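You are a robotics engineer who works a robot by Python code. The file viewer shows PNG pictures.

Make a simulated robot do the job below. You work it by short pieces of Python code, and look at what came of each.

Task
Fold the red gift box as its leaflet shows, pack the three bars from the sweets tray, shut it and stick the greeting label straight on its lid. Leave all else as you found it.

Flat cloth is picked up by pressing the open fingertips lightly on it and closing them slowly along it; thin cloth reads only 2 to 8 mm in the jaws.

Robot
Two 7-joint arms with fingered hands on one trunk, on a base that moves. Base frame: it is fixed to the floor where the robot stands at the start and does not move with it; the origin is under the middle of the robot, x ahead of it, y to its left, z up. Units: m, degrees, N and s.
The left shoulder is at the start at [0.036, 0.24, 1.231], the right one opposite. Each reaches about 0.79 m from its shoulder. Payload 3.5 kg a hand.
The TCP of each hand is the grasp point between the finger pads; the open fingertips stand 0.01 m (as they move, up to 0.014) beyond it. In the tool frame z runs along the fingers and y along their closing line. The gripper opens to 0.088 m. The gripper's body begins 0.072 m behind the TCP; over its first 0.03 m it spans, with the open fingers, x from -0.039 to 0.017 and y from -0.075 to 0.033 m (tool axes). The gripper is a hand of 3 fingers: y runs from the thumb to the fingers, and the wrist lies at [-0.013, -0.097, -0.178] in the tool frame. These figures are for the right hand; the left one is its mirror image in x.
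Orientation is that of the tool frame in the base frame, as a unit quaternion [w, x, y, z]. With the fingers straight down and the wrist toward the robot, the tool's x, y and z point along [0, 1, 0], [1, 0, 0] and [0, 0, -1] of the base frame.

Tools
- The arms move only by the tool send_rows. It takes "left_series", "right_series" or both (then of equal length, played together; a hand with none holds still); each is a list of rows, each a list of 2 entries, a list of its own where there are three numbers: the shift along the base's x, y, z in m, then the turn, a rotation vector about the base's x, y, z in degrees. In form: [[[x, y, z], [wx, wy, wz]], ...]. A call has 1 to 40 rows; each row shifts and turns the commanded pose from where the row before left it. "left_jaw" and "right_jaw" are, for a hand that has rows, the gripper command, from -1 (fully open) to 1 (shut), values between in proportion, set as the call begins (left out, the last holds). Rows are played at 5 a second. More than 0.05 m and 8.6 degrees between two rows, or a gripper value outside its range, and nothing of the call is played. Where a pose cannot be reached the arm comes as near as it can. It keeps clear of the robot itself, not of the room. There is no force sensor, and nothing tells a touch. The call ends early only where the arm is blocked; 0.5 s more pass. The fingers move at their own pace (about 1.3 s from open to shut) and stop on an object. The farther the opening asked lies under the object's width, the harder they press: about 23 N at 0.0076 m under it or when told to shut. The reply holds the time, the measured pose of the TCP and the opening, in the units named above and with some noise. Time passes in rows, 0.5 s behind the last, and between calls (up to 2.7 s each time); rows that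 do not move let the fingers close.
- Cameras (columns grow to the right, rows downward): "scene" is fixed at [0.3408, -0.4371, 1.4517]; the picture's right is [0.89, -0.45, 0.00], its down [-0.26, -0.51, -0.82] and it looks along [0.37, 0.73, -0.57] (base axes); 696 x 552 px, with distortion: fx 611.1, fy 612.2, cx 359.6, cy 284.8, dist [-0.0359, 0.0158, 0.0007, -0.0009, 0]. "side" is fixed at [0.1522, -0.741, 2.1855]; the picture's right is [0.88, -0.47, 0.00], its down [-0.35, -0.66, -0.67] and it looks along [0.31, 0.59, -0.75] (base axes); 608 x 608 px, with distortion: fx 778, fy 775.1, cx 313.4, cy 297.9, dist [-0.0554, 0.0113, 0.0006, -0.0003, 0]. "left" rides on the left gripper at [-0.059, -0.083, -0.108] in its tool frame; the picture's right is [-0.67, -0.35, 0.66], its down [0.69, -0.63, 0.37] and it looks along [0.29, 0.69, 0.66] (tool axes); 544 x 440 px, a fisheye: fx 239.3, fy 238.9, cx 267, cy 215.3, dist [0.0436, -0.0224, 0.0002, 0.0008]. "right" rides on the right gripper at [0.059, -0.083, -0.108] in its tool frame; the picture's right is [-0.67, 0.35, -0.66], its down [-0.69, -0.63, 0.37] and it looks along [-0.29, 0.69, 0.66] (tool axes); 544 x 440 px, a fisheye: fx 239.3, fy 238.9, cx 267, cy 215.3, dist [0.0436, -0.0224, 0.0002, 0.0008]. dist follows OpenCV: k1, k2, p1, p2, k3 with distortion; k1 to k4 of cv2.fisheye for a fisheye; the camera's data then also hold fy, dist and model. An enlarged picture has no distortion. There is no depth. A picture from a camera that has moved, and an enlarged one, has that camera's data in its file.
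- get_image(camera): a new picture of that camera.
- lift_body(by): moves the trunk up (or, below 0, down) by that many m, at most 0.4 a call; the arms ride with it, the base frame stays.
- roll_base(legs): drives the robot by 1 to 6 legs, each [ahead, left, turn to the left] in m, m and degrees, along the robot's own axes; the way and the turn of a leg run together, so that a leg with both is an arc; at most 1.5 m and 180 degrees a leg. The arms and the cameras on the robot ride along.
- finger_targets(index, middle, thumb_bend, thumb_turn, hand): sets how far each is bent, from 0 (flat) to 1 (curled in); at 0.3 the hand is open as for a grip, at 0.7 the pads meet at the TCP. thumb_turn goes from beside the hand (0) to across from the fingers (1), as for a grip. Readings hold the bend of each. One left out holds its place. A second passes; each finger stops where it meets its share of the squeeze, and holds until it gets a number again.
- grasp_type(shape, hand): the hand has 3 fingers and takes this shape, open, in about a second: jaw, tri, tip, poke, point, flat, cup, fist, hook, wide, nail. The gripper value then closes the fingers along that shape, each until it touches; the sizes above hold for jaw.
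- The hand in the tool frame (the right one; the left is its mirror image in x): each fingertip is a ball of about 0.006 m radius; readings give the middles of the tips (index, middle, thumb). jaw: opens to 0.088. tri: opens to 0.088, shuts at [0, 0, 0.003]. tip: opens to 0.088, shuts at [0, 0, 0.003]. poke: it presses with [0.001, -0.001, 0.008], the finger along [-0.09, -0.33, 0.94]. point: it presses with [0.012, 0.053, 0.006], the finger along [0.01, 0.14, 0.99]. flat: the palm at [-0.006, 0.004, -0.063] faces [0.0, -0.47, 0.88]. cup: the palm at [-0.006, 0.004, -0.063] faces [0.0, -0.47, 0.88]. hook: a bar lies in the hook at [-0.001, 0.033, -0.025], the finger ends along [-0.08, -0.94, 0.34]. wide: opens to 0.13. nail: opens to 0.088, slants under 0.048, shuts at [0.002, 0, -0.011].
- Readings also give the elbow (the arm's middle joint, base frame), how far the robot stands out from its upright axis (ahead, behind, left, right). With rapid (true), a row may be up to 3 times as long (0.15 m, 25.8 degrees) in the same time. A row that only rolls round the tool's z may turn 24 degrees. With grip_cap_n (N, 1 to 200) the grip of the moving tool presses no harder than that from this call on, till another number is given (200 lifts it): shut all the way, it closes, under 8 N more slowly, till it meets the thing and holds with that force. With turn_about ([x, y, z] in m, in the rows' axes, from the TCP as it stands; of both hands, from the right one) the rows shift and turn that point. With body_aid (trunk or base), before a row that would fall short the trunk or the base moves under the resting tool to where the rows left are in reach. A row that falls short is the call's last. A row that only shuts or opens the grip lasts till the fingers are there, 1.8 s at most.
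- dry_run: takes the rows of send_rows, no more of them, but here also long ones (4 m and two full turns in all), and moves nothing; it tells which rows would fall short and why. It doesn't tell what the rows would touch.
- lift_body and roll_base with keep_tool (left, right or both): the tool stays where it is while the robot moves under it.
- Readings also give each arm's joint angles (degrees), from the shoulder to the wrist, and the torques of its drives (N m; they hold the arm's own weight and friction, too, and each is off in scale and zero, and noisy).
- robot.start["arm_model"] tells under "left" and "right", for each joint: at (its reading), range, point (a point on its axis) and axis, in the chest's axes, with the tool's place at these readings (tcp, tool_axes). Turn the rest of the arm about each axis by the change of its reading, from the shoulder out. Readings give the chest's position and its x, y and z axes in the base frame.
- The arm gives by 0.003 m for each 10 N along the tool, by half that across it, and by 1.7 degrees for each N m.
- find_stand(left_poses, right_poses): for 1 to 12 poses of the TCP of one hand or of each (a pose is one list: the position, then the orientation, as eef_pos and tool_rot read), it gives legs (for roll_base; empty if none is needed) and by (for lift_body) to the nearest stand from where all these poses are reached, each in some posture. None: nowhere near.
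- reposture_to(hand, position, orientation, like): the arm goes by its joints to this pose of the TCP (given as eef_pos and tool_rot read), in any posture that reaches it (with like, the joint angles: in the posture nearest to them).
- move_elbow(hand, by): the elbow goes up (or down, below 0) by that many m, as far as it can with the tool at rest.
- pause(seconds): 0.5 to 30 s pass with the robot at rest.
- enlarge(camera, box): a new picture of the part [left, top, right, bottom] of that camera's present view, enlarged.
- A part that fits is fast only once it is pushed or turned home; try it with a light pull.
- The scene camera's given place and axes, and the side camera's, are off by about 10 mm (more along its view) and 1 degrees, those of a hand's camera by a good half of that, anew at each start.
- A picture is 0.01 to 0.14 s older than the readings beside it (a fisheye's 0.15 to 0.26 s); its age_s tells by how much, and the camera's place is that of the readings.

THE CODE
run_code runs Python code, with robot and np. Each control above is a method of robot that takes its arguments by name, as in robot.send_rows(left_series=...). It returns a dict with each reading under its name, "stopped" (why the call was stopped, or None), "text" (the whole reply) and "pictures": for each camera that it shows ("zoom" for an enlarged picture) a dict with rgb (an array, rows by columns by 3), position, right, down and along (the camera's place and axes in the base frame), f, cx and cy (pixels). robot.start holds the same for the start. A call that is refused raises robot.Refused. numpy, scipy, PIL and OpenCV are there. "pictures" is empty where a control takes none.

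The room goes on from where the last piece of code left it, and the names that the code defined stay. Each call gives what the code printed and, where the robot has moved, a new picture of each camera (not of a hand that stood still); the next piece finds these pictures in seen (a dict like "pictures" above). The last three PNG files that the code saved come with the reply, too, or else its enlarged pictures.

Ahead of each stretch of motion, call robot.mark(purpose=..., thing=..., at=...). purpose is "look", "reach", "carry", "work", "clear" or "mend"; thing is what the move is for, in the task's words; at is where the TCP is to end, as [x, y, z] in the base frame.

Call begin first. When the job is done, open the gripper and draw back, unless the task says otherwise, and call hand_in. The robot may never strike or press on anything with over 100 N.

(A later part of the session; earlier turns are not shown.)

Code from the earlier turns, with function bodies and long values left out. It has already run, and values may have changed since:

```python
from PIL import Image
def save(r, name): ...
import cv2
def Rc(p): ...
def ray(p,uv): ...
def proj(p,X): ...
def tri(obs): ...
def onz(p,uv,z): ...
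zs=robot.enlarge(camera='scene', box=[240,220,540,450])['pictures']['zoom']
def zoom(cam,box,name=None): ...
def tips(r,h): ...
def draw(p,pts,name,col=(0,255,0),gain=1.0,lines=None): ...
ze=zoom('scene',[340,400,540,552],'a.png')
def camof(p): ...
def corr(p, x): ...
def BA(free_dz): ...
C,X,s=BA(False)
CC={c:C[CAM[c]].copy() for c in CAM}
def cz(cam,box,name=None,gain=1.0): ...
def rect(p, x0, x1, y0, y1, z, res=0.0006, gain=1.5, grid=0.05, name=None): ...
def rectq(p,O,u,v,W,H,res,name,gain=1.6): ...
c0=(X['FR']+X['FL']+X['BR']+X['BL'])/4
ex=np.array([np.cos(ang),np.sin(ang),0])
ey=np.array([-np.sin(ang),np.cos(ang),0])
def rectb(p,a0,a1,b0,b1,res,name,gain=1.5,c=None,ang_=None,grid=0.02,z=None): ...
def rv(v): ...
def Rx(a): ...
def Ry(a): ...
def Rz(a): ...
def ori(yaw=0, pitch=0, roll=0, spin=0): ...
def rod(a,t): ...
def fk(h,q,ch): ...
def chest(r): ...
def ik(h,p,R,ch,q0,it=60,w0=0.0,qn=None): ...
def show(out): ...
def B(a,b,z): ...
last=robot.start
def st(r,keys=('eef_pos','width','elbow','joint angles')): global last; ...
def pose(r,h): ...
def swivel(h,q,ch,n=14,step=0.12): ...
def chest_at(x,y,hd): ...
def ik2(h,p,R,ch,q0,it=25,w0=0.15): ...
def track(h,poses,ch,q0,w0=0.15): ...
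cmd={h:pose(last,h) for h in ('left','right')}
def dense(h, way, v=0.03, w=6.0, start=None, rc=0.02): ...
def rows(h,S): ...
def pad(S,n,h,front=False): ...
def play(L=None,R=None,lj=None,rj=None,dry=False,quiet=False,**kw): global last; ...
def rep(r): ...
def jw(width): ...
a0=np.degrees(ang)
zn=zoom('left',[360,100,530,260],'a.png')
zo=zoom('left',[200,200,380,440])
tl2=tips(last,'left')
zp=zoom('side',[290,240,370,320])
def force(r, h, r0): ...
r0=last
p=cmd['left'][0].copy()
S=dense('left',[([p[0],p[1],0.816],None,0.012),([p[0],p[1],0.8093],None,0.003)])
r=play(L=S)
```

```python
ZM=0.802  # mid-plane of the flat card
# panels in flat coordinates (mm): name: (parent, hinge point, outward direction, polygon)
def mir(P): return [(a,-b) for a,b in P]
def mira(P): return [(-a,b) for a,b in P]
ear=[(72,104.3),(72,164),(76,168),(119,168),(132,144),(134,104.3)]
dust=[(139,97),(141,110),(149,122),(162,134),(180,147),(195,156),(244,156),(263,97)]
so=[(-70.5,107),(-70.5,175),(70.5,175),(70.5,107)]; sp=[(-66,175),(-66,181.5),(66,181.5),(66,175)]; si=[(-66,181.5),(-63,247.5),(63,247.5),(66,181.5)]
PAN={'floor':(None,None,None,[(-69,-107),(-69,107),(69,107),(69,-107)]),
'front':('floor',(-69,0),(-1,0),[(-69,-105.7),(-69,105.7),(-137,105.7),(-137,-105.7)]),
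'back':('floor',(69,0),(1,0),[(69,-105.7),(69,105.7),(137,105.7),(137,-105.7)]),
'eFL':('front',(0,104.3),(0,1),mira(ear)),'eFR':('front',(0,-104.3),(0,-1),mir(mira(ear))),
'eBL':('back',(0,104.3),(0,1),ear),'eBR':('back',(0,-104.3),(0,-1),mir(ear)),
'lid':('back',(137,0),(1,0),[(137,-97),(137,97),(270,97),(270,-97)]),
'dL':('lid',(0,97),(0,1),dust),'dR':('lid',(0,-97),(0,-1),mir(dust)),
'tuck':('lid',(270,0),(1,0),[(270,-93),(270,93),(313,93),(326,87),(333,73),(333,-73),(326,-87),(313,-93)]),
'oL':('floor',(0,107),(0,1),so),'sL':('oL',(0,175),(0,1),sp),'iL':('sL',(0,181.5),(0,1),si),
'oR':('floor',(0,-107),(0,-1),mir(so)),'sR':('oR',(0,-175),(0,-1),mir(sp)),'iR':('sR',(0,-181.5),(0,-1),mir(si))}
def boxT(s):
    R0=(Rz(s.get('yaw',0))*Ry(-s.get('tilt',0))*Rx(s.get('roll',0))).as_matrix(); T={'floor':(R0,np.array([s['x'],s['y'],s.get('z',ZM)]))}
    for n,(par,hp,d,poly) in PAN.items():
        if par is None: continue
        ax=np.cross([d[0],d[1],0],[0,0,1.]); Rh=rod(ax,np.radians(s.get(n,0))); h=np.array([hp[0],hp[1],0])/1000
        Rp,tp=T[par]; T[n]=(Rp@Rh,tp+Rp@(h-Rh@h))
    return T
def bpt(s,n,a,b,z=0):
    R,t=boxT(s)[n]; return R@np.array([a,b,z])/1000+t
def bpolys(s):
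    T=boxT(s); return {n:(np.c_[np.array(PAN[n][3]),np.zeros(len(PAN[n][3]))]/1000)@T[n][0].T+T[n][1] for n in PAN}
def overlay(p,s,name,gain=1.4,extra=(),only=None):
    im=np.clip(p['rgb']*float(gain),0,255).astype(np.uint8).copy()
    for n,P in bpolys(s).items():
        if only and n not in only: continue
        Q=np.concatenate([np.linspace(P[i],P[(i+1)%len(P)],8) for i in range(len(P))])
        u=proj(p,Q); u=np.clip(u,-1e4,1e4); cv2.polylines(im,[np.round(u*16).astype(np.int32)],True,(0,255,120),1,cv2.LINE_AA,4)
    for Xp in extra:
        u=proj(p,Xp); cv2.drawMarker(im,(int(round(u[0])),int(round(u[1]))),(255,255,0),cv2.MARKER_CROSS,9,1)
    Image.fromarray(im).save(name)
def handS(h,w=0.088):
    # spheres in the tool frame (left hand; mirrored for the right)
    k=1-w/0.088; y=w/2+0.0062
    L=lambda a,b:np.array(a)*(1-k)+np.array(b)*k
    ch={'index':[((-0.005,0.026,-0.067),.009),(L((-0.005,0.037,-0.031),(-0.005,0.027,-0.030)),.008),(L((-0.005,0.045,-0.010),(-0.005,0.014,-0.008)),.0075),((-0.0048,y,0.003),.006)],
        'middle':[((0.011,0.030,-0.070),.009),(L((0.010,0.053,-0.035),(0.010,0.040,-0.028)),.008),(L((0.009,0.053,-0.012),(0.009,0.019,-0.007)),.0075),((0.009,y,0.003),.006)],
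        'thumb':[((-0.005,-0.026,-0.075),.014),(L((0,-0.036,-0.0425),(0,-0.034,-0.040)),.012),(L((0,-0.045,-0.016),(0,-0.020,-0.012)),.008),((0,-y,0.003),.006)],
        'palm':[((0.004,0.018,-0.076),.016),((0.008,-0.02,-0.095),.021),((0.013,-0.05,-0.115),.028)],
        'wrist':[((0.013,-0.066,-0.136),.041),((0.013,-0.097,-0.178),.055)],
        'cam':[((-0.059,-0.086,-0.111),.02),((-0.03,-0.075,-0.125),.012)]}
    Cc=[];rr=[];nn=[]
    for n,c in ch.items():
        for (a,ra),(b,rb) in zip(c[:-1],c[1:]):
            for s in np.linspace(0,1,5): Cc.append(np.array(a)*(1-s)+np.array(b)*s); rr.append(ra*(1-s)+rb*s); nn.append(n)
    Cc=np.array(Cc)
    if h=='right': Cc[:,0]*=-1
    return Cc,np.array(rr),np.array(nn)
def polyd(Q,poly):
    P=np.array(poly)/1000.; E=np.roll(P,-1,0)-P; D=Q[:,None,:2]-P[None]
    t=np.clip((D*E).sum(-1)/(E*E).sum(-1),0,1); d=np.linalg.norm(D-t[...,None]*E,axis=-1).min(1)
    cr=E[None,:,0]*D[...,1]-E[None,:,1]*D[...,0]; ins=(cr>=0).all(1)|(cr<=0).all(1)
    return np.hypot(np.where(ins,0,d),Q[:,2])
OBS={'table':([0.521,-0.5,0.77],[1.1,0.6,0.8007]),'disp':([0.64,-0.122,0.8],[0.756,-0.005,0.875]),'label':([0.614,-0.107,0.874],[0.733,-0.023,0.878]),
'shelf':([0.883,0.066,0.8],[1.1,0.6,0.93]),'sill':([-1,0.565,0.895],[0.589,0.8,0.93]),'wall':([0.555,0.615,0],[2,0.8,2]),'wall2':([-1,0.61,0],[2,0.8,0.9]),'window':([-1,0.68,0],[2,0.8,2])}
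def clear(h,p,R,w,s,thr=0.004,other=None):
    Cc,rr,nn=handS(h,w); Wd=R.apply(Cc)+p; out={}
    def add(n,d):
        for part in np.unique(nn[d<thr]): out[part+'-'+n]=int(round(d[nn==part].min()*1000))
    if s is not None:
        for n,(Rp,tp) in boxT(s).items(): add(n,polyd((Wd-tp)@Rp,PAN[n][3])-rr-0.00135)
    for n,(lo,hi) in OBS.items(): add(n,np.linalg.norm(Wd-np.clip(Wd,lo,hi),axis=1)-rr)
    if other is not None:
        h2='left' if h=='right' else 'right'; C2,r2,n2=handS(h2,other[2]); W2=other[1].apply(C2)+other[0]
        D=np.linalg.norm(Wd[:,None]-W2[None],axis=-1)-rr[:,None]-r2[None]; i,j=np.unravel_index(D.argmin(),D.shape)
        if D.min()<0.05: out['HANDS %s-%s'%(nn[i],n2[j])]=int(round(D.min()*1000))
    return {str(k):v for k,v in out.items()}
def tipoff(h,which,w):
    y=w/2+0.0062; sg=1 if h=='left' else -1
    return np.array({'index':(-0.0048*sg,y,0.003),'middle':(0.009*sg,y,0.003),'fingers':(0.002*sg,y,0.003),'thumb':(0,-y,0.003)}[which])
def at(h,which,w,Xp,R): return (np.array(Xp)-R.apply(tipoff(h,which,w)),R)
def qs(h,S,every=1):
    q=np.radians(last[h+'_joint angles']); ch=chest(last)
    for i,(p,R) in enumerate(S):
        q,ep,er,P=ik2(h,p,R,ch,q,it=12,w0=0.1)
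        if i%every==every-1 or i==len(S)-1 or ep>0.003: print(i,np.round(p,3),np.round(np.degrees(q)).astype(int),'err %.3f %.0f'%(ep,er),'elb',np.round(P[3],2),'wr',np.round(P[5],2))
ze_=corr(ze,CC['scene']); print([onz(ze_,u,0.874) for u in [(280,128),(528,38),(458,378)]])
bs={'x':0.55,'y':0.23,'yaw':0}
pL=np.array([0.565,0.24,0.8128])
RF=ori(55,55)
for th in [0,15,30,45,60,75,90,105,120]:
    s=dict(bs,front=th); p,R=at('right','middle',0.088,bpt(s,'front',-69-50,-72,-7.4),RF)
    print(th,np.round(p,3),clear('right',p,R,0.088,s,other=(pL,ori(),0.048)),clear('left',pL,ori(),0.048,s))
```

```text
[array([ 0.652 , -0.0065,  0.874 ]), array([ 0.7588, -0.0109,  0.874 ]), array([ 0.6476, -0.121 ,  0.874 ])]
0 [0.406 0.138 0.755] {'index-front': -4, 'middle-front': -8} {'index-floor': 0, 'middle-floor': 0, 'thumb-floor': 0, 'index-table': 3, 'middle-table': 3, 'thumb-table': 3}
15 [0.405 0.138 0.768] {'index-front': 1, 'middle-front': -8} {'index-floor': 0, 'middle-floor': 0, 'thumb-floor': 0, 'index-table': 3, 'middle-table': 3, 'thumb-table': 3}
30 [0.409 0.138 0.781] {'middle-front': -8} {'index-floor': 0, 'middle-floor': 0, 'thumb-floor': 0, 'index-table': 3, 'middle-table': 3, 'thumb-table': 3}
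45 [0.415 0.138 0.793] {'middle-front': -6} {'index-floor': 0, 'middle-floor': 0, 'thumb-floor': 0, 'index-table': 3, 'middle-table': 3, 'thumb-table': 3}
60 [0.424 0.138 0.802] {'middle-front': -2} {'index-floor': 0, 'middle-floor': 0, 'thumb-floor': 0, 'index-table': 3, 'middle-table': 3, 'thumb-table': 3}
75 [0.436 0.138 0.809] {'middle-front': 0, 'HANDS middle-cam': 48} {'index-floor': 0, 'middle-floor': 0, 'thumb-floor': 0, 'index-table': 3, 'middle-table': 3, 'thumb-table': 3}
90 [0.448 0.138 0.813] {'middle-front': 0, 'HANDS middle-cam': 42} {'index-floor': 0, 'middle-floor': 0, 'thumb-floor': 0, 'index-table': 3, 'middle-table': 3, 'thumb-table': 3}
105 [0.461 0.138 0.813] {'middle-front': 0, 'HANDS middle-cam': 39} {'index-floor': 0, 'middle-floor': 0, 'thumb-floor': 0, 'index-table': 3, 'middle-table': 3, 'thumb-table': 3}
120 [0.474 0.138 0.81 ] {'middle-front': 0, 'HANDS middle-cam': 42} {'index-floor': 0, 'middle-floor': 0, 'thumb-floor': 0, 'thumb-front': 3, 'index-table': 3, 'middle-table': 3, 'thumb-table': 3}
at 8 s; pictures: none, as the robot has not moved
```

```python
OBS['disp']=([0.644,-0.124,0.8],[0.762,-0.004,0.875])
offL=cmd['left'][0]-np.array([0.7445,0.3184,0.8129]); print(offL)
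zL=cmd['left'][0][2]
rel=np.array([0.7445,0.3184,0])-[c0[0],c0[1],0]; rel=Rz(-a0).apply(rel); print(rel)
def Lat(x,y): return np.array([x+rel[0]+offL[0],y+rel[1]+offL[1],zL])
SL=dense('left',[(Lat(0.715,0.307),ori(a0),0.007),(Lat(0.60,0.275),ori(0),0.014),(Lat(0.55,0.23),ori(0),0.012)])
SR=dense('right',[([0.45,-0.07,0.93],ori(30,15)),([0.385,-0.02,0.80],ori(52,45)),([0.385,0.05,0.735],ori(55,55)),([0.405,0.13,0.735],RF)],v=0.028,w=6)
print(len(SL),len(SR))
for i,(p,R) in enumerate(SR):
    c=clear('right',p,R,0.088,bs,thr=0.015,other=(*SL[min(i,len(SL)-1)],0.048))
    if c: print(i,c)
qs('right',SR,3); qs('left',SL,4)
play(L=SL,R=SR,dry=True);
```

```text
[-0.0014  0.001  -0.0036]
[0.0164 0.009  0.    ]
17 18
15 {'middle-eFR': 8}
16 {'middle-front': 10, 'middle-eFR': 1}
17 {'index-front': 14, 'middle-front': -6, 'middle-eFR': -5}
2 [ 0.511 -0.06   0.936] [  12  -20   -4  140   32 -128   29] err 0.020 3 elb [ 0.23 -0.1   0.89] wr [ 0.43 -0.11  1.1 ]
3 [ 0.484 -0.065  0.934] [   9  -20   -3  140   28 -124   17] err 0.048 11 elb [ 0.22 -0.11  0.89] wr [ 0.43 -0.12  1.08]
4 [ 0.457 -0.069  0.931] [   4  -20   -1  140   29 -121    7] err 0.076 17 elb [ 0.2  -0.11  0.88] wr [ 0.42 -0.13  1.06]
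5 [ 0.442 -0.064  0.914] [-15 -20  -3 140  44 -88 -11] err 0.069 6 elb [ 0.11 -0.13  0.89] wr [ 0.38 -0.15  1.  ]
6 [ 0.432 -0.056  0.894] [-31 -20  -6 140  53 -69 -34] err 0.047 7 elb [ 0.05 -0.14  0.92] wr [ 0.33 -0.17  0.96]
7 [ 0.422 -0.048  0.873] [-37 -20  -8 140  61 -66 -44] err 0.025 4 elb [ 0.02 -0.14  0.94] wr [ 0.31 -0.17  0.95]
8 [ 0.411 -0.04   0.852] [-39  -8 -13 141  58 -56 -41] err 0.000 0 elb [ 0.01 -0.2   0.93] wr [ 0.29 -0.17  0.95]
11 [ 0.385 -0.011  0.791] [-15  42 -48 122  66  16 -63] err 0.000 0 elb [ 0.16 -0.42  0.94] wr [ 0.28 -0.17  0.84]
14 [0.385 0.05  0.735] [ -1  33 -62  98  38  37 -45] err 0.000 0 elb [ 0.21 -0.36  0.9 ] wr [ 0.28 -0.12  0.76]
17 [0.405 0.13  0.735] [  1  18 -57  90  36  28 -43] err 0.000 0 elb [ 0.21 -0.29  0.87] wr [ 0.3  -0.04  0.76]
3 [0.705 0.31  0.809] [ 51  27 -32  65  51 -68  39] err 0.000 0 elb [0.33 0.38 0.99] wr [0.61 0.32 0.99]
7 [0.654 0.296 0.809] [ 44  32 -35  82  51 -74  49] err 0.000 0 elb [0.29 0.41 0.98] wr [0.56 0.31 0.99]
11 [0.607 0.278 0.809] [ 39  37 -38  96  50 -78  59] err 0.000 0 elb [0.26 0.43 0.97] wr [0.51 0.29 0.99]
15 [0.573 0.248 0.809] [ 36  37 -41 105  47 -84  67] err 0.000 0 elb [0.25 0.43 0.96] wr [0.48 0.26 0.99]
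16 [0.565 0.24  0.809] [ 36  37 -42 107  47 -85  69] err 0.000 0 elb [0.24 0.43 0.96] wr [0.47 0.25 0.99]
18 rows; right hand would fall short: row 3, 4, 5, 6, 7, 8, 9, 10, 11 (row 3: joint 4 at its end (1 is at the shoulder); short by 0.009 m and 2.0 degrees; the last pose is in reach with the trunk moved by -0.05 m; with body_aid the robot looks for a place from which the rows are in reach)
left fingertips at the last pose, as now bent (base frame): [[0.596, 0.234, 0.808], [0.596, 0.248, 0.808], [0.535, 0.239, 0.808]]
right fingertips at the last pose, as now bent (base frame): [[0.417, 0.157, 0.775], [0.429, 0.15, 0.775], [0.388, 0.107, 0.695]]
at 8 s; pictures: scene, side
```

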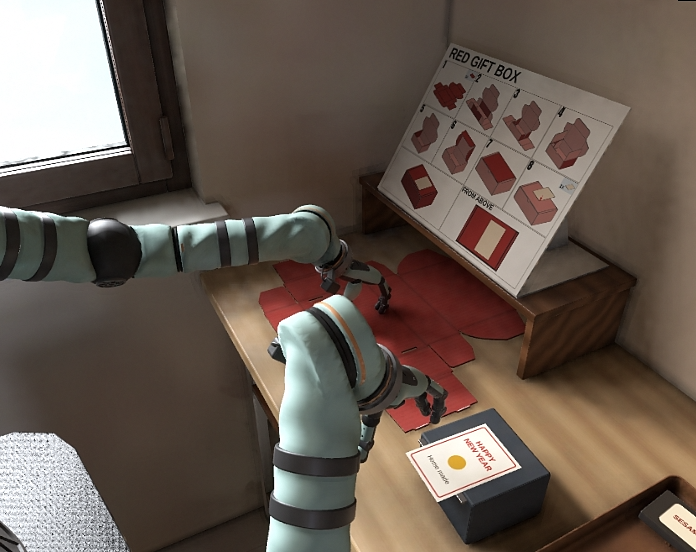

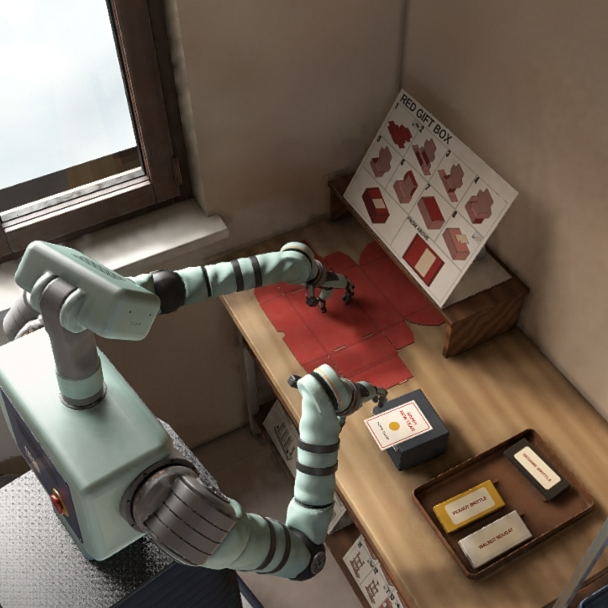

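```python
SR=dense('right',[([0.52,0.02,0.90],ori(35,20)),([0.41,0.05,0.84],ori(52,45)),([0.368,0.07,0.78],ori(55,55)),([0.372,0.10,0.73],RF),([0.40,0.135,0.722],RF)],v=0.028,w=6)
print(len(SL),len(SR))
for i,(p,R) in enumerate(SR):
    pl_=SL[min(i,len(SL)-1)][0]; s={'x':pl_[0]-rel[0],'y':pl_[1]-rel[1]}
    c=clear('right',p,R,0.088,s,thr=0.015,other=(*SL[min(i,len(SL)-1)],0.048))
    if c: print(i,c)
qs('right',SR,3)
play(L=SL,R=SR,dry=True);
```

```text
17 17
16 {'middle-front': 7, 'middle-eFR': 8}
2 [ 0.55  -0.009  0.919] [  27   30  -32  134   46 -110   76] err 0.000 0 elb [ 0.36 -0.31  0.92] wr [ 0.44 -0.08  1.07]
5 [0.503 0.025 0.891] [ 20  36 -45 137  19 -80  67] err 0.000 0 elb [ 0.33 -0.35  0.92] wr [ 0.38 -0.08  1.01]
8 [0.439 0.042 0.856] [  3  38 -53 134 -19 -43  62] err 0.000 0 elb [ 0.24 -0.38  0.91] wr [ 0.32 -0.1   0.94]
11 [0.386 0.062 0.805] [-21  18 -39 117 -58   7  51] err 0.000 0 elb [ 0.09 -0.32  0.9 ] wr [ 0.28 -0.11  0.84]
14 [0.371 0.095 0.738] [-21   7 -36  95 -40  29  15] err 0.000 0 elb [ 0.09 -0.26  0.89] wr [ 0.27 -0.08  0.76]
16 [0.4   0.135 0.722] [-12   3 -38  85 -29  27   6] err 0.000 0 elb [ 0.13 -0.24  0.87] wr [ 0.29 -0.04  0.74]
17 rows; right hand would fall short: row 14, 15 (row 14: the arm would meet the robot's body; short by 0.025 m and 1.0 degrees; the last pose is in reach with the trunk moved by -0.1 m; with body_aid the robot looks for a place from which the rows are in reach)
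left fingertips at the last pose, as now bent (base frame): [[0.596, 0.234, 0.808], [0.596, 0.248, 0.808], [0.535, 0.239, 0.808]]
right fingertips at the last pose, as now bent (base frame): [[0.411, 0.161, 0.762], [0.424, 0.155, 0.762], [0.382, 0.111, 0.681]]
at 8 s; pictures: scene, side
```

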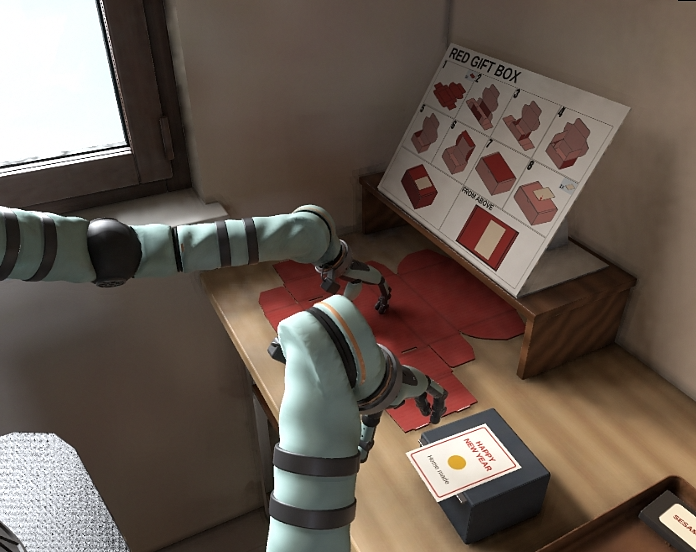

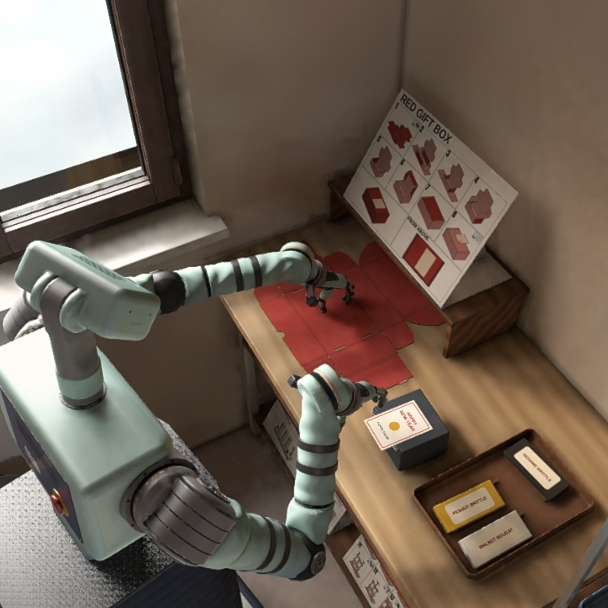

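```python
bs={'x':0.60,'y':0.275,'yaw':0}
SL=dense('left',[(Lat(0.718,0.307),ori(a0),0.005),(Lat(bs['x'],bs['y']),ori(0),0.011)])
SR=dense('right',[([0.52,0.04,0.89],ori(35,22)),([0.425,0.10,0.83],ori(52,48)),([0.405,0.13,0.77],RF),([0.41,0.155,0.735],RF),([0.445,0.18,0.727],RF)],v=0.028,w=6)
print(len(SL),len(SR))
for i,(p,R) in enumerate(SR):
    pl_=SL[min(i,len(SL)-1)][0]; s={'x':pl_[0]-rel[0],'y':pl_[1]-rel[1]}
    c=clear('right',p,R,0.088,s,thr=0.015,other=(*SL[min(i,len(SL)-1)],0.048))
    if c: print(i,c)
qs('right',SR,3)
play(L=SL,R=SR,dry=True);
```

```text
14 17
16 {'middle-front': 4, 'middle-eFR': 7}
2 [ 0.553 -0.     0.916] [  28   28  -33  133   44 -110   77] err 0.000 0 elb [ 0.37 -0.3   0.92] wr [ 0.44 -0.07  1.07]
5 [0.513 0.044 0.886] [ 23  33 -48 133  17 -82  69] err 0.000 0 elb [ 0.34 -0.33  0.92] wr [ 0.39 -0.06  1.01]
8 [0.461 0.077 0.853] [ 11  32 -56 128 -18 -49  66] err 0.000 0 elb [ 0.28 -0.34  0.9 ] wr [ 0.34 -0.07  0.93]
11 [0.418 0.111 0.809] [ -8  17 -46 112 -65  -7  70] err 0.000 0 elb [ 0.16 -0.3   0.88] wr [ 0.31 -0.06  0.85]
14 [0.409 0.15  0.742] [-14  -2 -34  89 -50  26  23] err 0.000 0 elb [ 0.12 -0.21  0.88] wr [ 0.3  -0.02  0.77]
16 [0.445 0.18  0.727] [ -4  -4 -34  77 -36  25  13] err 0.000 0 elb [ 0.17 -0.19  0.87] wr [0.34 0.01 0.75]
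17 rows; right hand would fall short: row 15 (row 15: the arm would meet the robot's body; short by 0.009 m and 0.0 degrees; another posture of the arm reaches the last pose; with body_aid the robot looks for a place from which the rows are in reach)
left fingertips at the last pose, as now bent (base frame): [[0.646, 0.279, 0.808], [0.646, 0.293, 0.808], [0.585, 0.284, 0.808]]
right fingertips at the last pose, as now bent (base frame): [[0.457, 0.207, 0.767], [0.469, 0.2, 0.768], [0.428, 0.157, 0.687]]
at 8 s; pictures: scene, side
```

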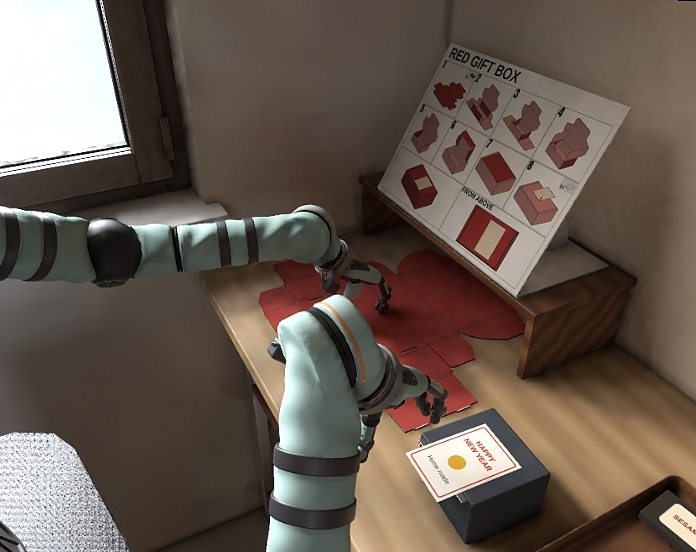

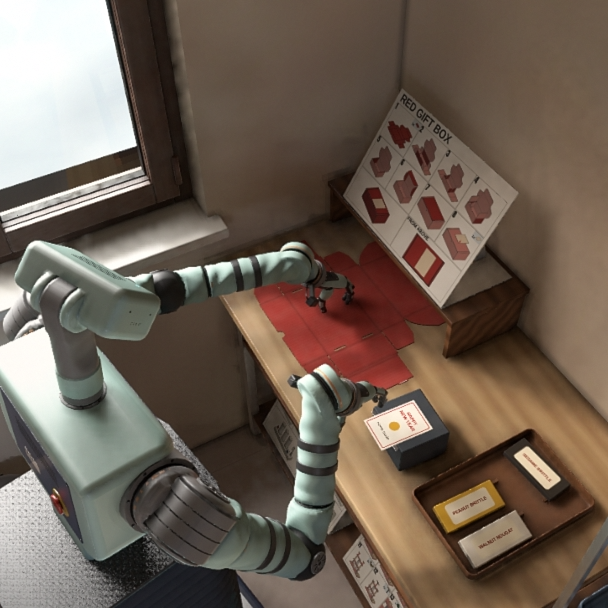

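```python
SL0=dense('left',[(Lat(0.716,0.307),ori(a0),0.003),(Lat(0.69,0.30),ori(1.2),0.006),(Lat(bs['x'],bs['y']),ori(0),0.011)])
SL=SL0
SR=dense('right',[([0.52,0.05,0.885],ori(37,25)),([0.45,0.13,0.81],ori(55,50)),([0.44,0.165,0.745],RF),([0.447,0.18,0.725],RF)],v=0.03,w=7)
print(len(SL),len(SR))
for i,(p,R) in enumerate(pad(SR,len(SL),'right')):
    pl_=SL[min(i,len(SL)-1)][0]; s={'x':pl_[0]-rel[0],'y':pl_[1]-rel[1]}
    c=clear('right',p,R,0.088,s,thr=0.015,other=(*SL[min(i,len(SL)-1)],0.048))
    if c: print(i,c)
play(L=SL,R=SR,dry=True);
```

```text
18 13
16 {'middle-front': 11, 'middle-eFR': 14}
17 {'middle-front': 5, 'middle-eFR': 7}
18 rows; every row is in reach
left fingertips at the last pose, as now bent (base frame): [[0.645, 0.279, 0.808], [0.645, 0.293, 0.808], [0.584, 0.284, 0.808]]
right fingertips at the last pose, as now bent (base frame): [[0.458, 0.206, 0.765], [0.471, 0.199, 0.765], [0.429, 0.156, 0.685]]
at 8 s; pictures: scene, side
```

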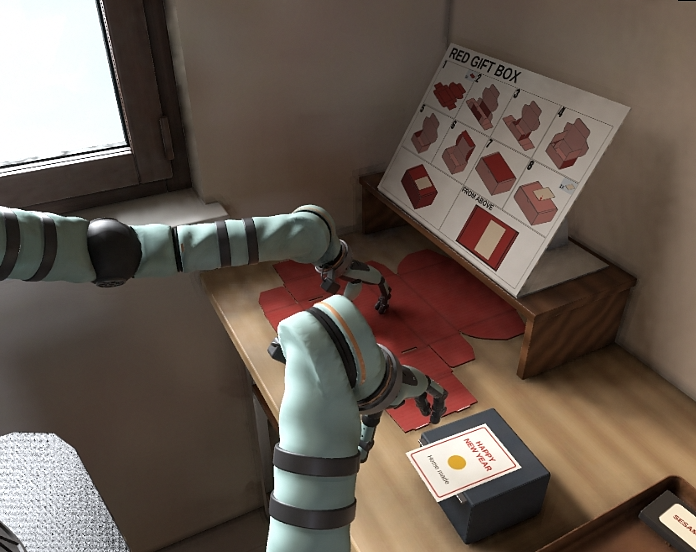

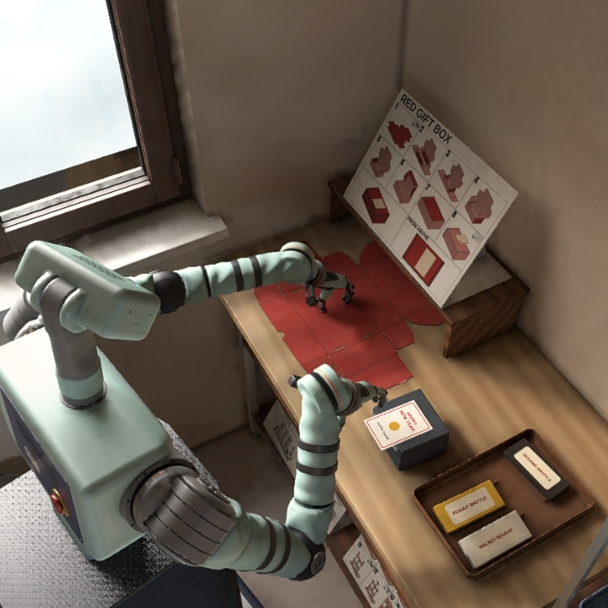

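```python
robot.mark(purpose='carry',thing='red gift box blank',at=list(SL[-1][0]))
r=play(L=SL,R=SR); print(r['left_fingertips'],r['left_joint torques'],r['right_joint torques'],r['chest position'])
pa=cz('side',[180,230,440,470]); overlay(pa,bs,'a.png',1.1)
pb=cz('scene',[180,250,520,500]); overlay(pb,bs,'b.png',1.1)
```

```text
left p [0.6153 0.2842 0.8134] err mm [ 0.3 -0.8  4.1] deg [ 0.2 -0.3  0.2] w 0.0482 elb [0.2567, 0.4117, 0.9523] q [ 36  32 -31  95  48 -82  53]
right p [0.4459 0.1789 0.7264] err mm [-1.1 -1.1  1.4] deg [-0.1 -0.   0.1] w 0.0877 elb [0.2797, -0.2503, 0.8748] q [  17   14  -67   79 -106  -37  144]
[[-0.0048, 0.0302, 0.0035], [0.0091, 0.0299, 0.0036], [0.0001, -0.031, 0.0031]] [8.22, 2.71, 2.52, 2.8, 0.22, -0.06, 0.01] [4.69, -1.36, 1.63, 4.97, -0.05, -0.2, -0.09] [0.1159, 0.0081, 1.1696]
at 13 s; pictures: scene, right, left, side, a.png, b.png
```

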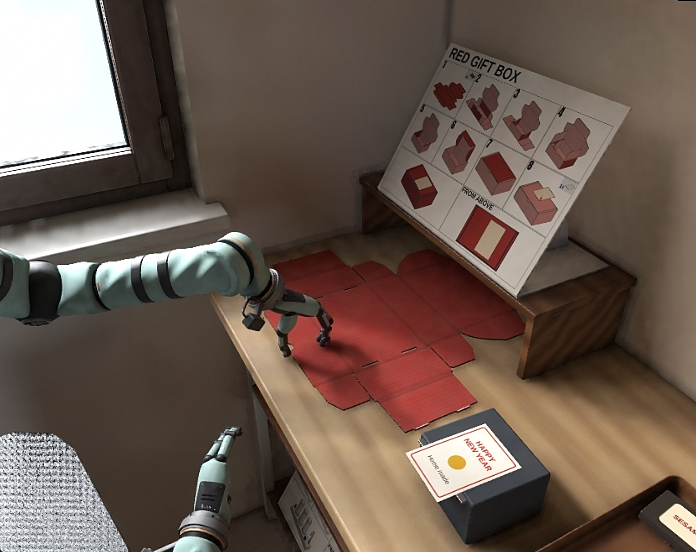

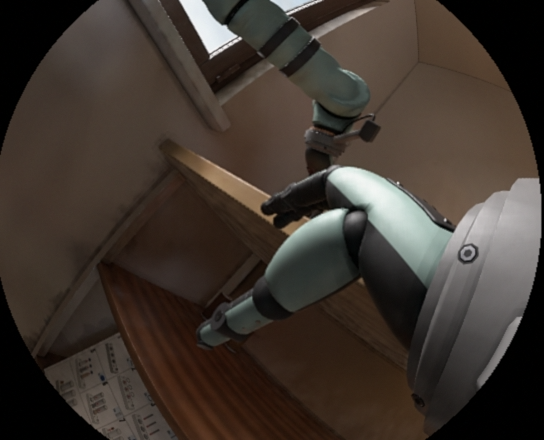

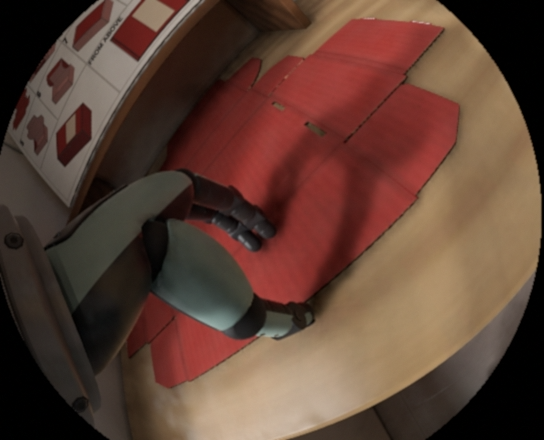

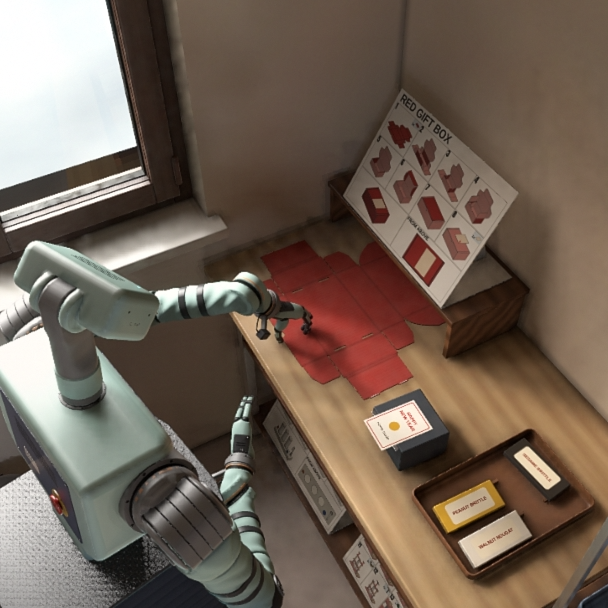

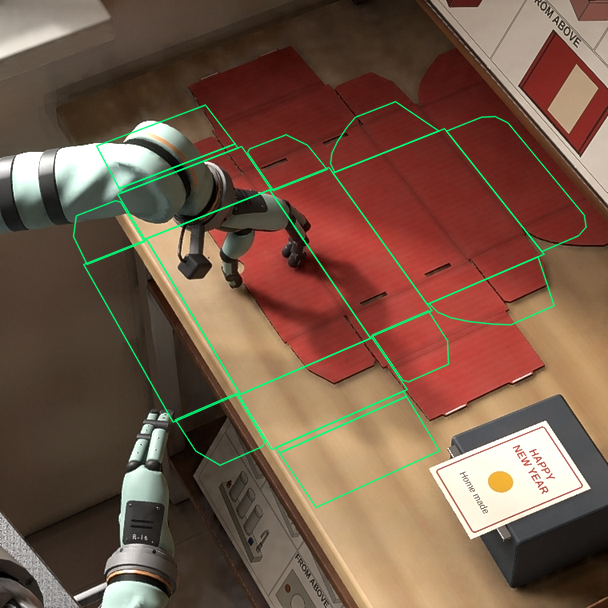

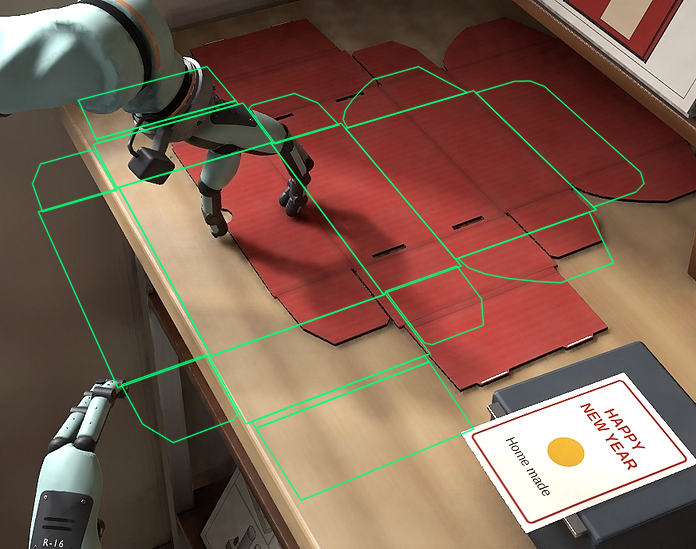

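```python
zs2=zoom('scene',[240,220,540,450])
A=zs['rgb'].astype(float).mean(2); Bm=zs2['rgb'].astype(float).mean(2)
for n,(u,v) in {'rtip':(470,460),'ltip':(140,100),'dust':(560,275),'slot':(392,309),'earB':(515,335),'disp':(570,480),'leg':(660,370)}.items():
    sh,resp=cv2.phaseCorrelate(A[v-30:v+30,u-35:u+35],Bm[v-30:v+30,u-35:u+35],cv2.createHanningWindow((70,60),cv2.CV_64F)); print(n,np.round(sh,2),round(resp,2))
pa=cz('left',[220,200,380,360],'a.png',1.8)
pb=cz('scene',[255,295,355,375],'b.png',1.6)
print(last['left_bend'],tips(last,'left'))
```

```text
rtip [0.12 0.17] 0.88
ltip [0.03 0.08] 0.78
dust [-0.06  0.13] 0.92
slot [0.11 0.2 ] 0.95
earB [-0.18  0.03] 1.0
disp [ 0.   -0.02] 1.03
leg [-0.05 -0.03] 1.0
[0.48, 0.48, 0.48, 1.0] [[0.6455 0.2795 0.8101]
 [0.6452 0.2934 0.81  ]
 [0.5843 0.2842 0.8101]]
at 13 s; pictures: a.png, b.png
```

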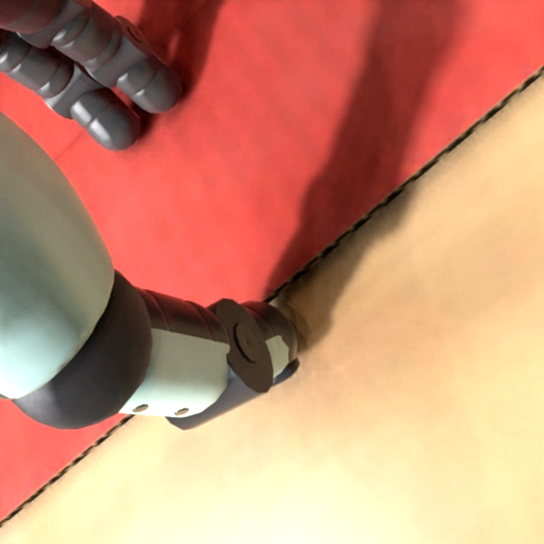

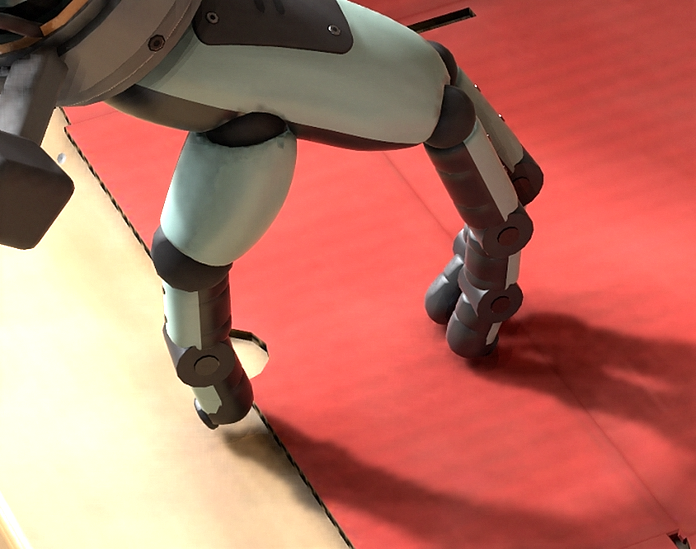

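```python
RH=ori(a0,0.4,10)
mid_tool=np.array([-0.0023,-0.0008,0.0017])
def Lpad(Xp,R): return (np.array(Xp)-R.apply(mid_tool),R)
pP=c0+ex*0.037+ey*0.03; pP[2]=0.8054
p=cmd['left'][0]
S=dense('left',[(p+[0.012,0.004,0.02],None,0.015),(*Lpad(pP+[-0.02,0,0.03],RH),0.03),(*Lpad(pP+[0,0,0.01],RH),0.015),(*Lpad(pP,RH),0.004)])
qs('left',S,20)
robot.mark(purpose='mend',thing='red gift box blank',at=list(S[-1][0]))
r=play(L=S,lj=-1); print(tips(r,'left'),r['left_joint torques'],r['left_bend'])
S=dense('left',[(*Lpad(pP+[-0.03,-0.004,0],RH),0.006)])
robot.mark(purpose='carry',thing='red gift box blank',at=list(S[-1][0]))
r=play(L=S); print(tips(r,'left'),r['left_joint torques'],r['left_bend'])
pb=cz('scene',[240,220,540,450]); overlay(pb,{'x':c0[0],'y':c0[1],'yaw':a0},'b.png',1.1)
```

```text
10 [0.765 0.342 0.807] [ 67  17 -31  29  42 -53  23] err 0.000 0 elb [0.39 0.32 1.05] wr [0.67 0.32 0.98]
left p [0.7674 0.3405 0.8108] err mm [ 2.1 -1.4  3.3] deg [-0.  -0.1 -0.1] w 0.0811 elb [0.384, 0.3301, 1.0452] q [ 66  18 -35  33  44 -55  26]
right p [0.4456 0.1791 0.7267] err mm [-1.4 -0.9  1.7] deg [-0.1 -0.1 -0.1] w 0.0877 elb [0.28, -0.2485, 0.8729] q [  17   14  -67   79 -106  -37  144]
[[0.8162 0.3375 0.8077]
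 [0.817  0.3511 0.8101]
 [0.7174 0.3395 0.8092]] [12.5, 3.9, 1.86, 2.69, -0.11, 0.01, 0.05] [0.3, 0.3, 0.36, 0.97]
left p [0.7364 0.336  0.8115] err mm [ 1.1 -1.9  4. ] deg [-0.1 -0.1 -0.1] w 0.0808 elb [0.3527, 0.3617, 1.0149] q [ 58  23 -34  53  43 -65  35]
right p [0.4457 0.1792 0.7266] err mm [-1.3 -0.8  1.6] deg [-0.1 -0.1 -0.1] w 0.0877 elb [0.28, -0.2485, 0.8729] q [  17   14  -67   79 -106  -37  144]
[[0.7866 0.3321 0.8089]
 [0.7856 0.3474 0.8102]
 [0.69   0.3355 0.8097]] [10.98, 2.7, 2.41, 2.29, 0.08, -0.21, 0.02] [0.3, 0.3, 0.37, 0.97]
at 18 s; pictures: scene, left, side, b.png
```

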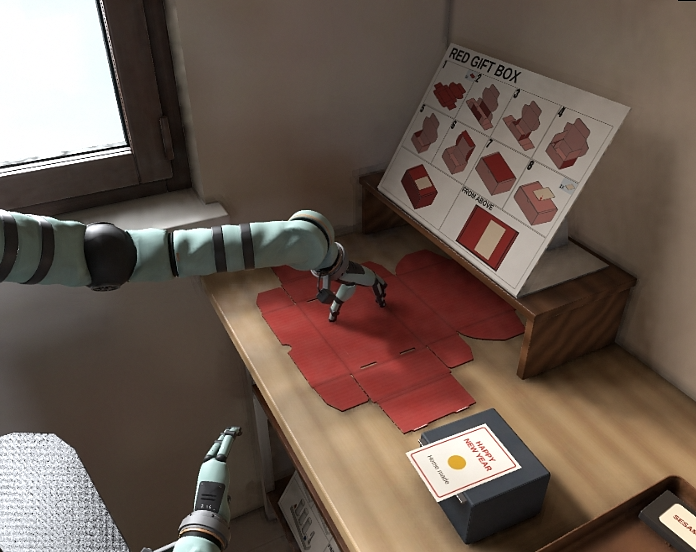

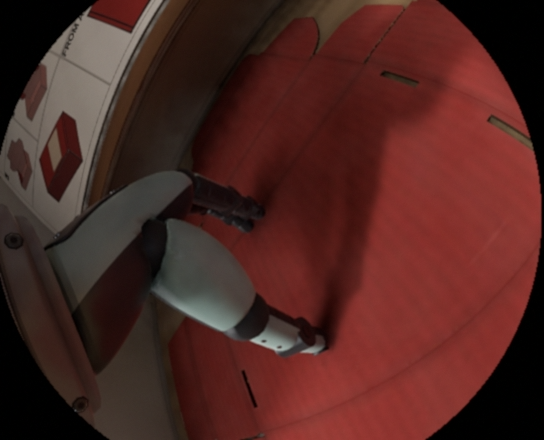

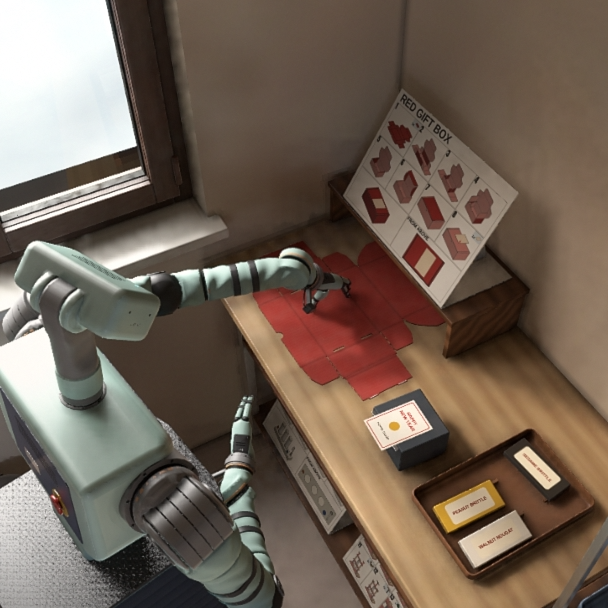

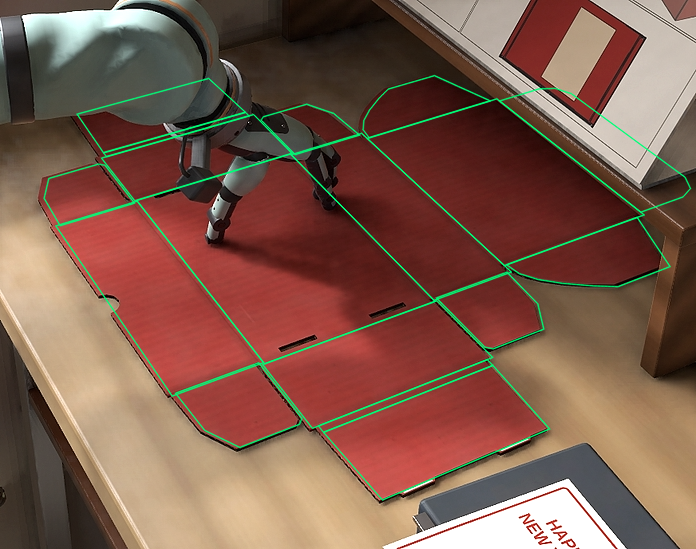

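```python
pa=cz('scene',[315,265,405,335],'a.png',2.2)
pb=cz('left',[215,175,295,255],'b.png',3.0)
pc=cz('left',[270,300,350,380],'c.png',2.5)
print(last['left_fingertips'])
```

```text
[[-0.0055, 0.0501, 0.0021], [0.0098, 0.0494, 0.0034], [0.0003, -0.0464, 0.0015]]
at 21 s; pictures: a.png, b.png, c.png
```

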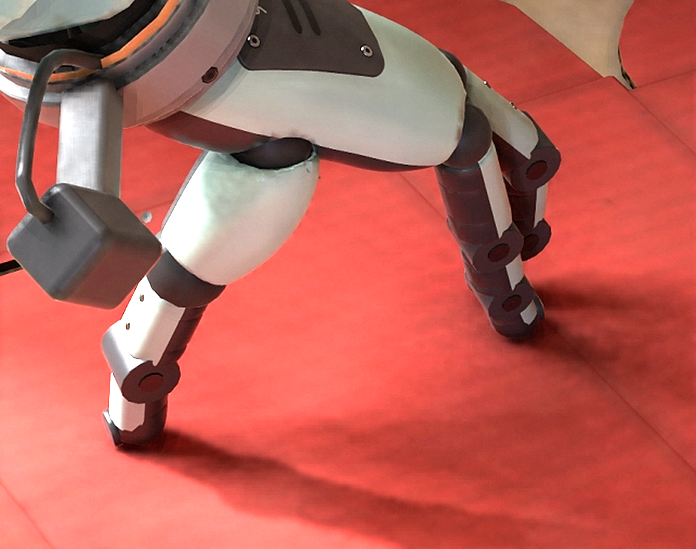

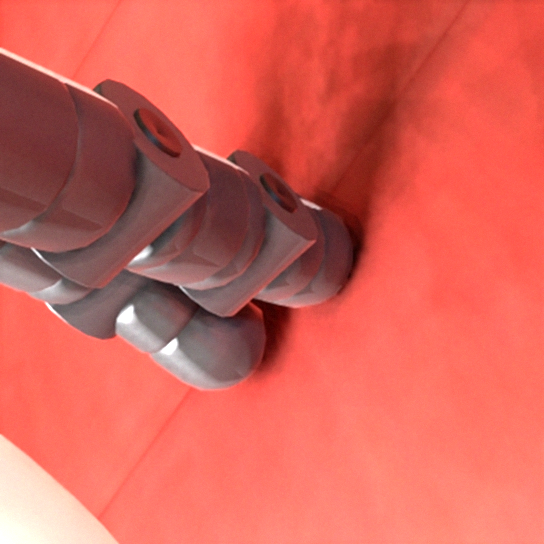

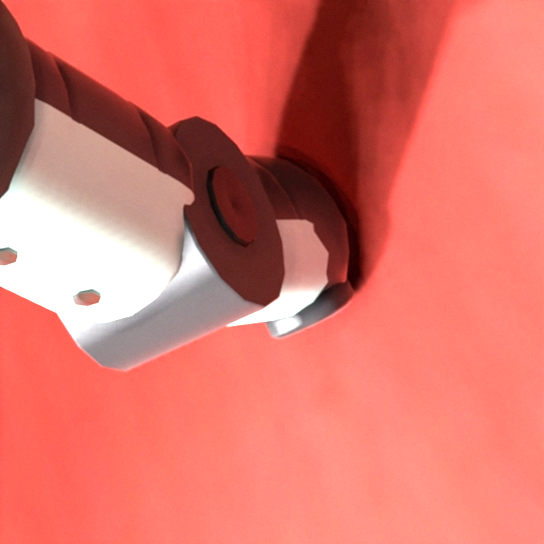

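```python
robot.mark(purpose='mend',thing='red gift box blank',at=[0.736,0.336,0.80])
r=robot.grasp_type(shape='wide',hand='left'); last=r; rep(r); print(r['left_fingertips'],tips(r,'left'),r['left_bend'],r['left_joint torques'])
pa=cz('scene',[305,260,415,345],'a.png',2.0)
```

```text
left p [0.7362 0.3369 0.8088] err mm [ 0.9 -1.   1.3] deg [-0.1 -0.1 -0.1] w 0.1268 elb [0.351, 0.3613, 1.0124] q [ 58  23 -34  53  43 -65  35]
right p [0.4454 0.1786 0.7262] err mm [-1.6 -1.4  1.2] deg [-0.1 -0.1 -0.1] w 0.0877 elb [0.28, -0.2485, 0.8729] q [  17   14  -67   79 -106  -37  144]
[[-0.0045, 0.0701, -0.0112], [0.0091, 0.0673, -0.008], [-0.0005, -0.0698, -0.0116]] [[0.8063 0.3322 0.8196]
 [0.8032 0.3461 0.8188]
 [0.6664 0.3328 0.8196]] [0.13, 0.17, 0.0, 1.0] [13.44, 4.27, 3.46, 3.59, -0.14, 0.19, 0.03]
at 22 s; pictures: scene, left, side, a.png
```

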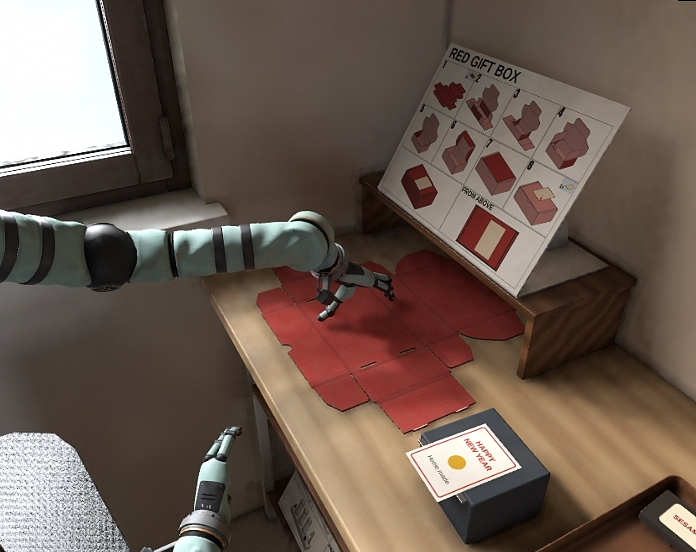

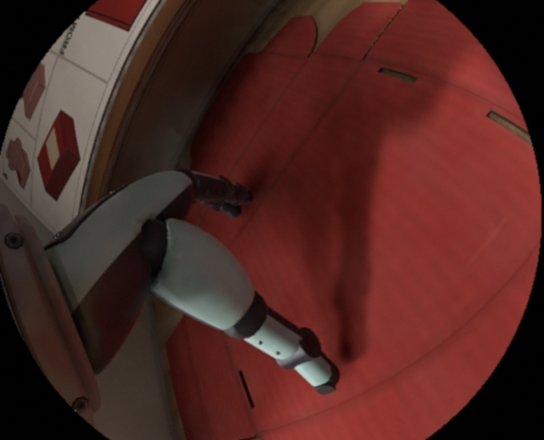

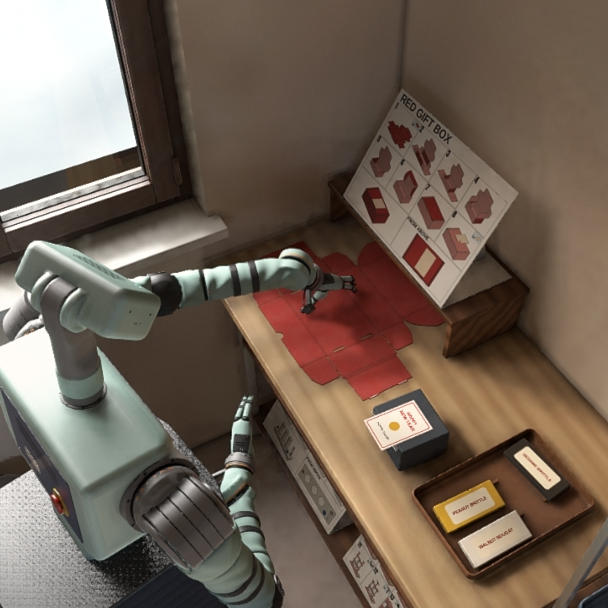

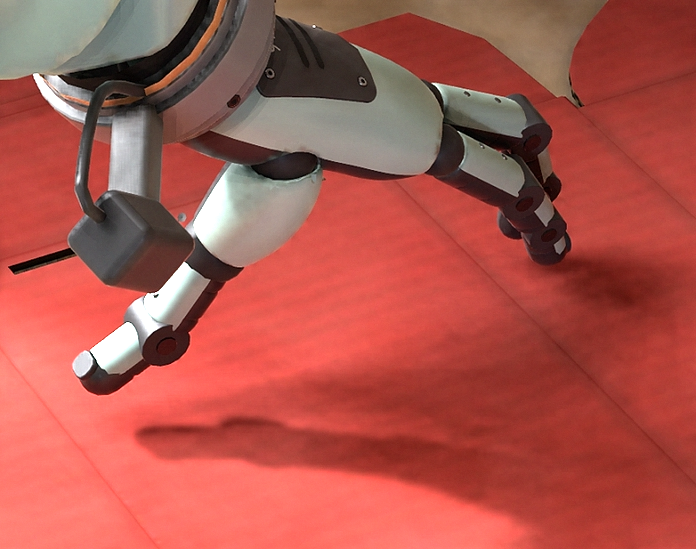

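```python
r=robot.finger_targets(middle=0.03,hand='left'); last=r; print(tips(r,'left'),r['left_bend']); r0=r
p=cmd['left'][0]
r=play(L=dense('left',[(p+[0,0,-0.008],None,0.008),(p+[0,0,-0.0145],None,0.004)])); print(tips(r,'left'),r['left_bend'],force(r,'left',r0))
p=cmd['left'][0]
S=dense('left',[(p+[-0.025,-0.004,0],None,0.006)])
robot.mark(purpose='carry',thing='red gift box blank',at=list(S[-1][0]))
r=play(L=S); print(tips(r,'left'),r['left_joint torques'],r['left_bend'])
pb=cz('scene',[240,220,540,450]); overlay(pb,{'x':c0[0],'y':c0[1],'yaw':a0},'b.png',1.1)
```

```text
[[0.8067 0.3315 0.8203]
 [0.8146 0.3463 0.8198]
 [0.6653 0.3333 0.8201]] [0.13, 0.09, 0.0, 1.0]
left p [0.735  0.3366 0.7975] err mm [-0.3 -1.3  4.5] deg [-0.3 -0.1 -0.1] w 0.1268 elb [0.3502, 0.3543, 1.0075] q [ 57  22 -34  51  42 -62  34]
right p [0.4452 0.1784 0.7263] err mm [-1.8 -1.6  1.3] deg [-0.1 -0.1 -0.1] w 0.0877 elb [0.28, -0.2485, 0.8729] q [  17   14  -67   79 -106  -37  144]
[[0.8056 0.3313 0.8087]
 [0.8202 0.3448 0.8123]
 [0.6641 0.3329 0.8089]] [0.12, 0.03, 0.0, 1.0] [1.4018 0.523  1.5633]
left p [0.7104 0.3323 0.7947] err mm [ 0.1 -1.6  1.7] deg [-0.1  0.1 -0.2] w 0.1277 elb [0.3296, 0.3738, 0.9966] q [ 52  26 -35  62  42 -68  40]
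right p [0.4452 0.1786 0.7262] err mm [-1.8 -1.4  1.2] deg [-0.1 -0.1 -0.1] w 0.0877 elb [0.2801, -0.2471, 0.8751] q [  17   14  -67   79 -106  -37  144]
[[0.7826 0.3282 0.8068]
 [0.7957 0.3402 0.8093]
 [0.6385 0.3295 0.807 ]] [10.38, 3.66, 2.57, 2.82, 0.15, -0.18, 0.0] [0.11, 0.03, 0.0, 1.0]
at 26 s; pictures: scene, left, side, b.png
```

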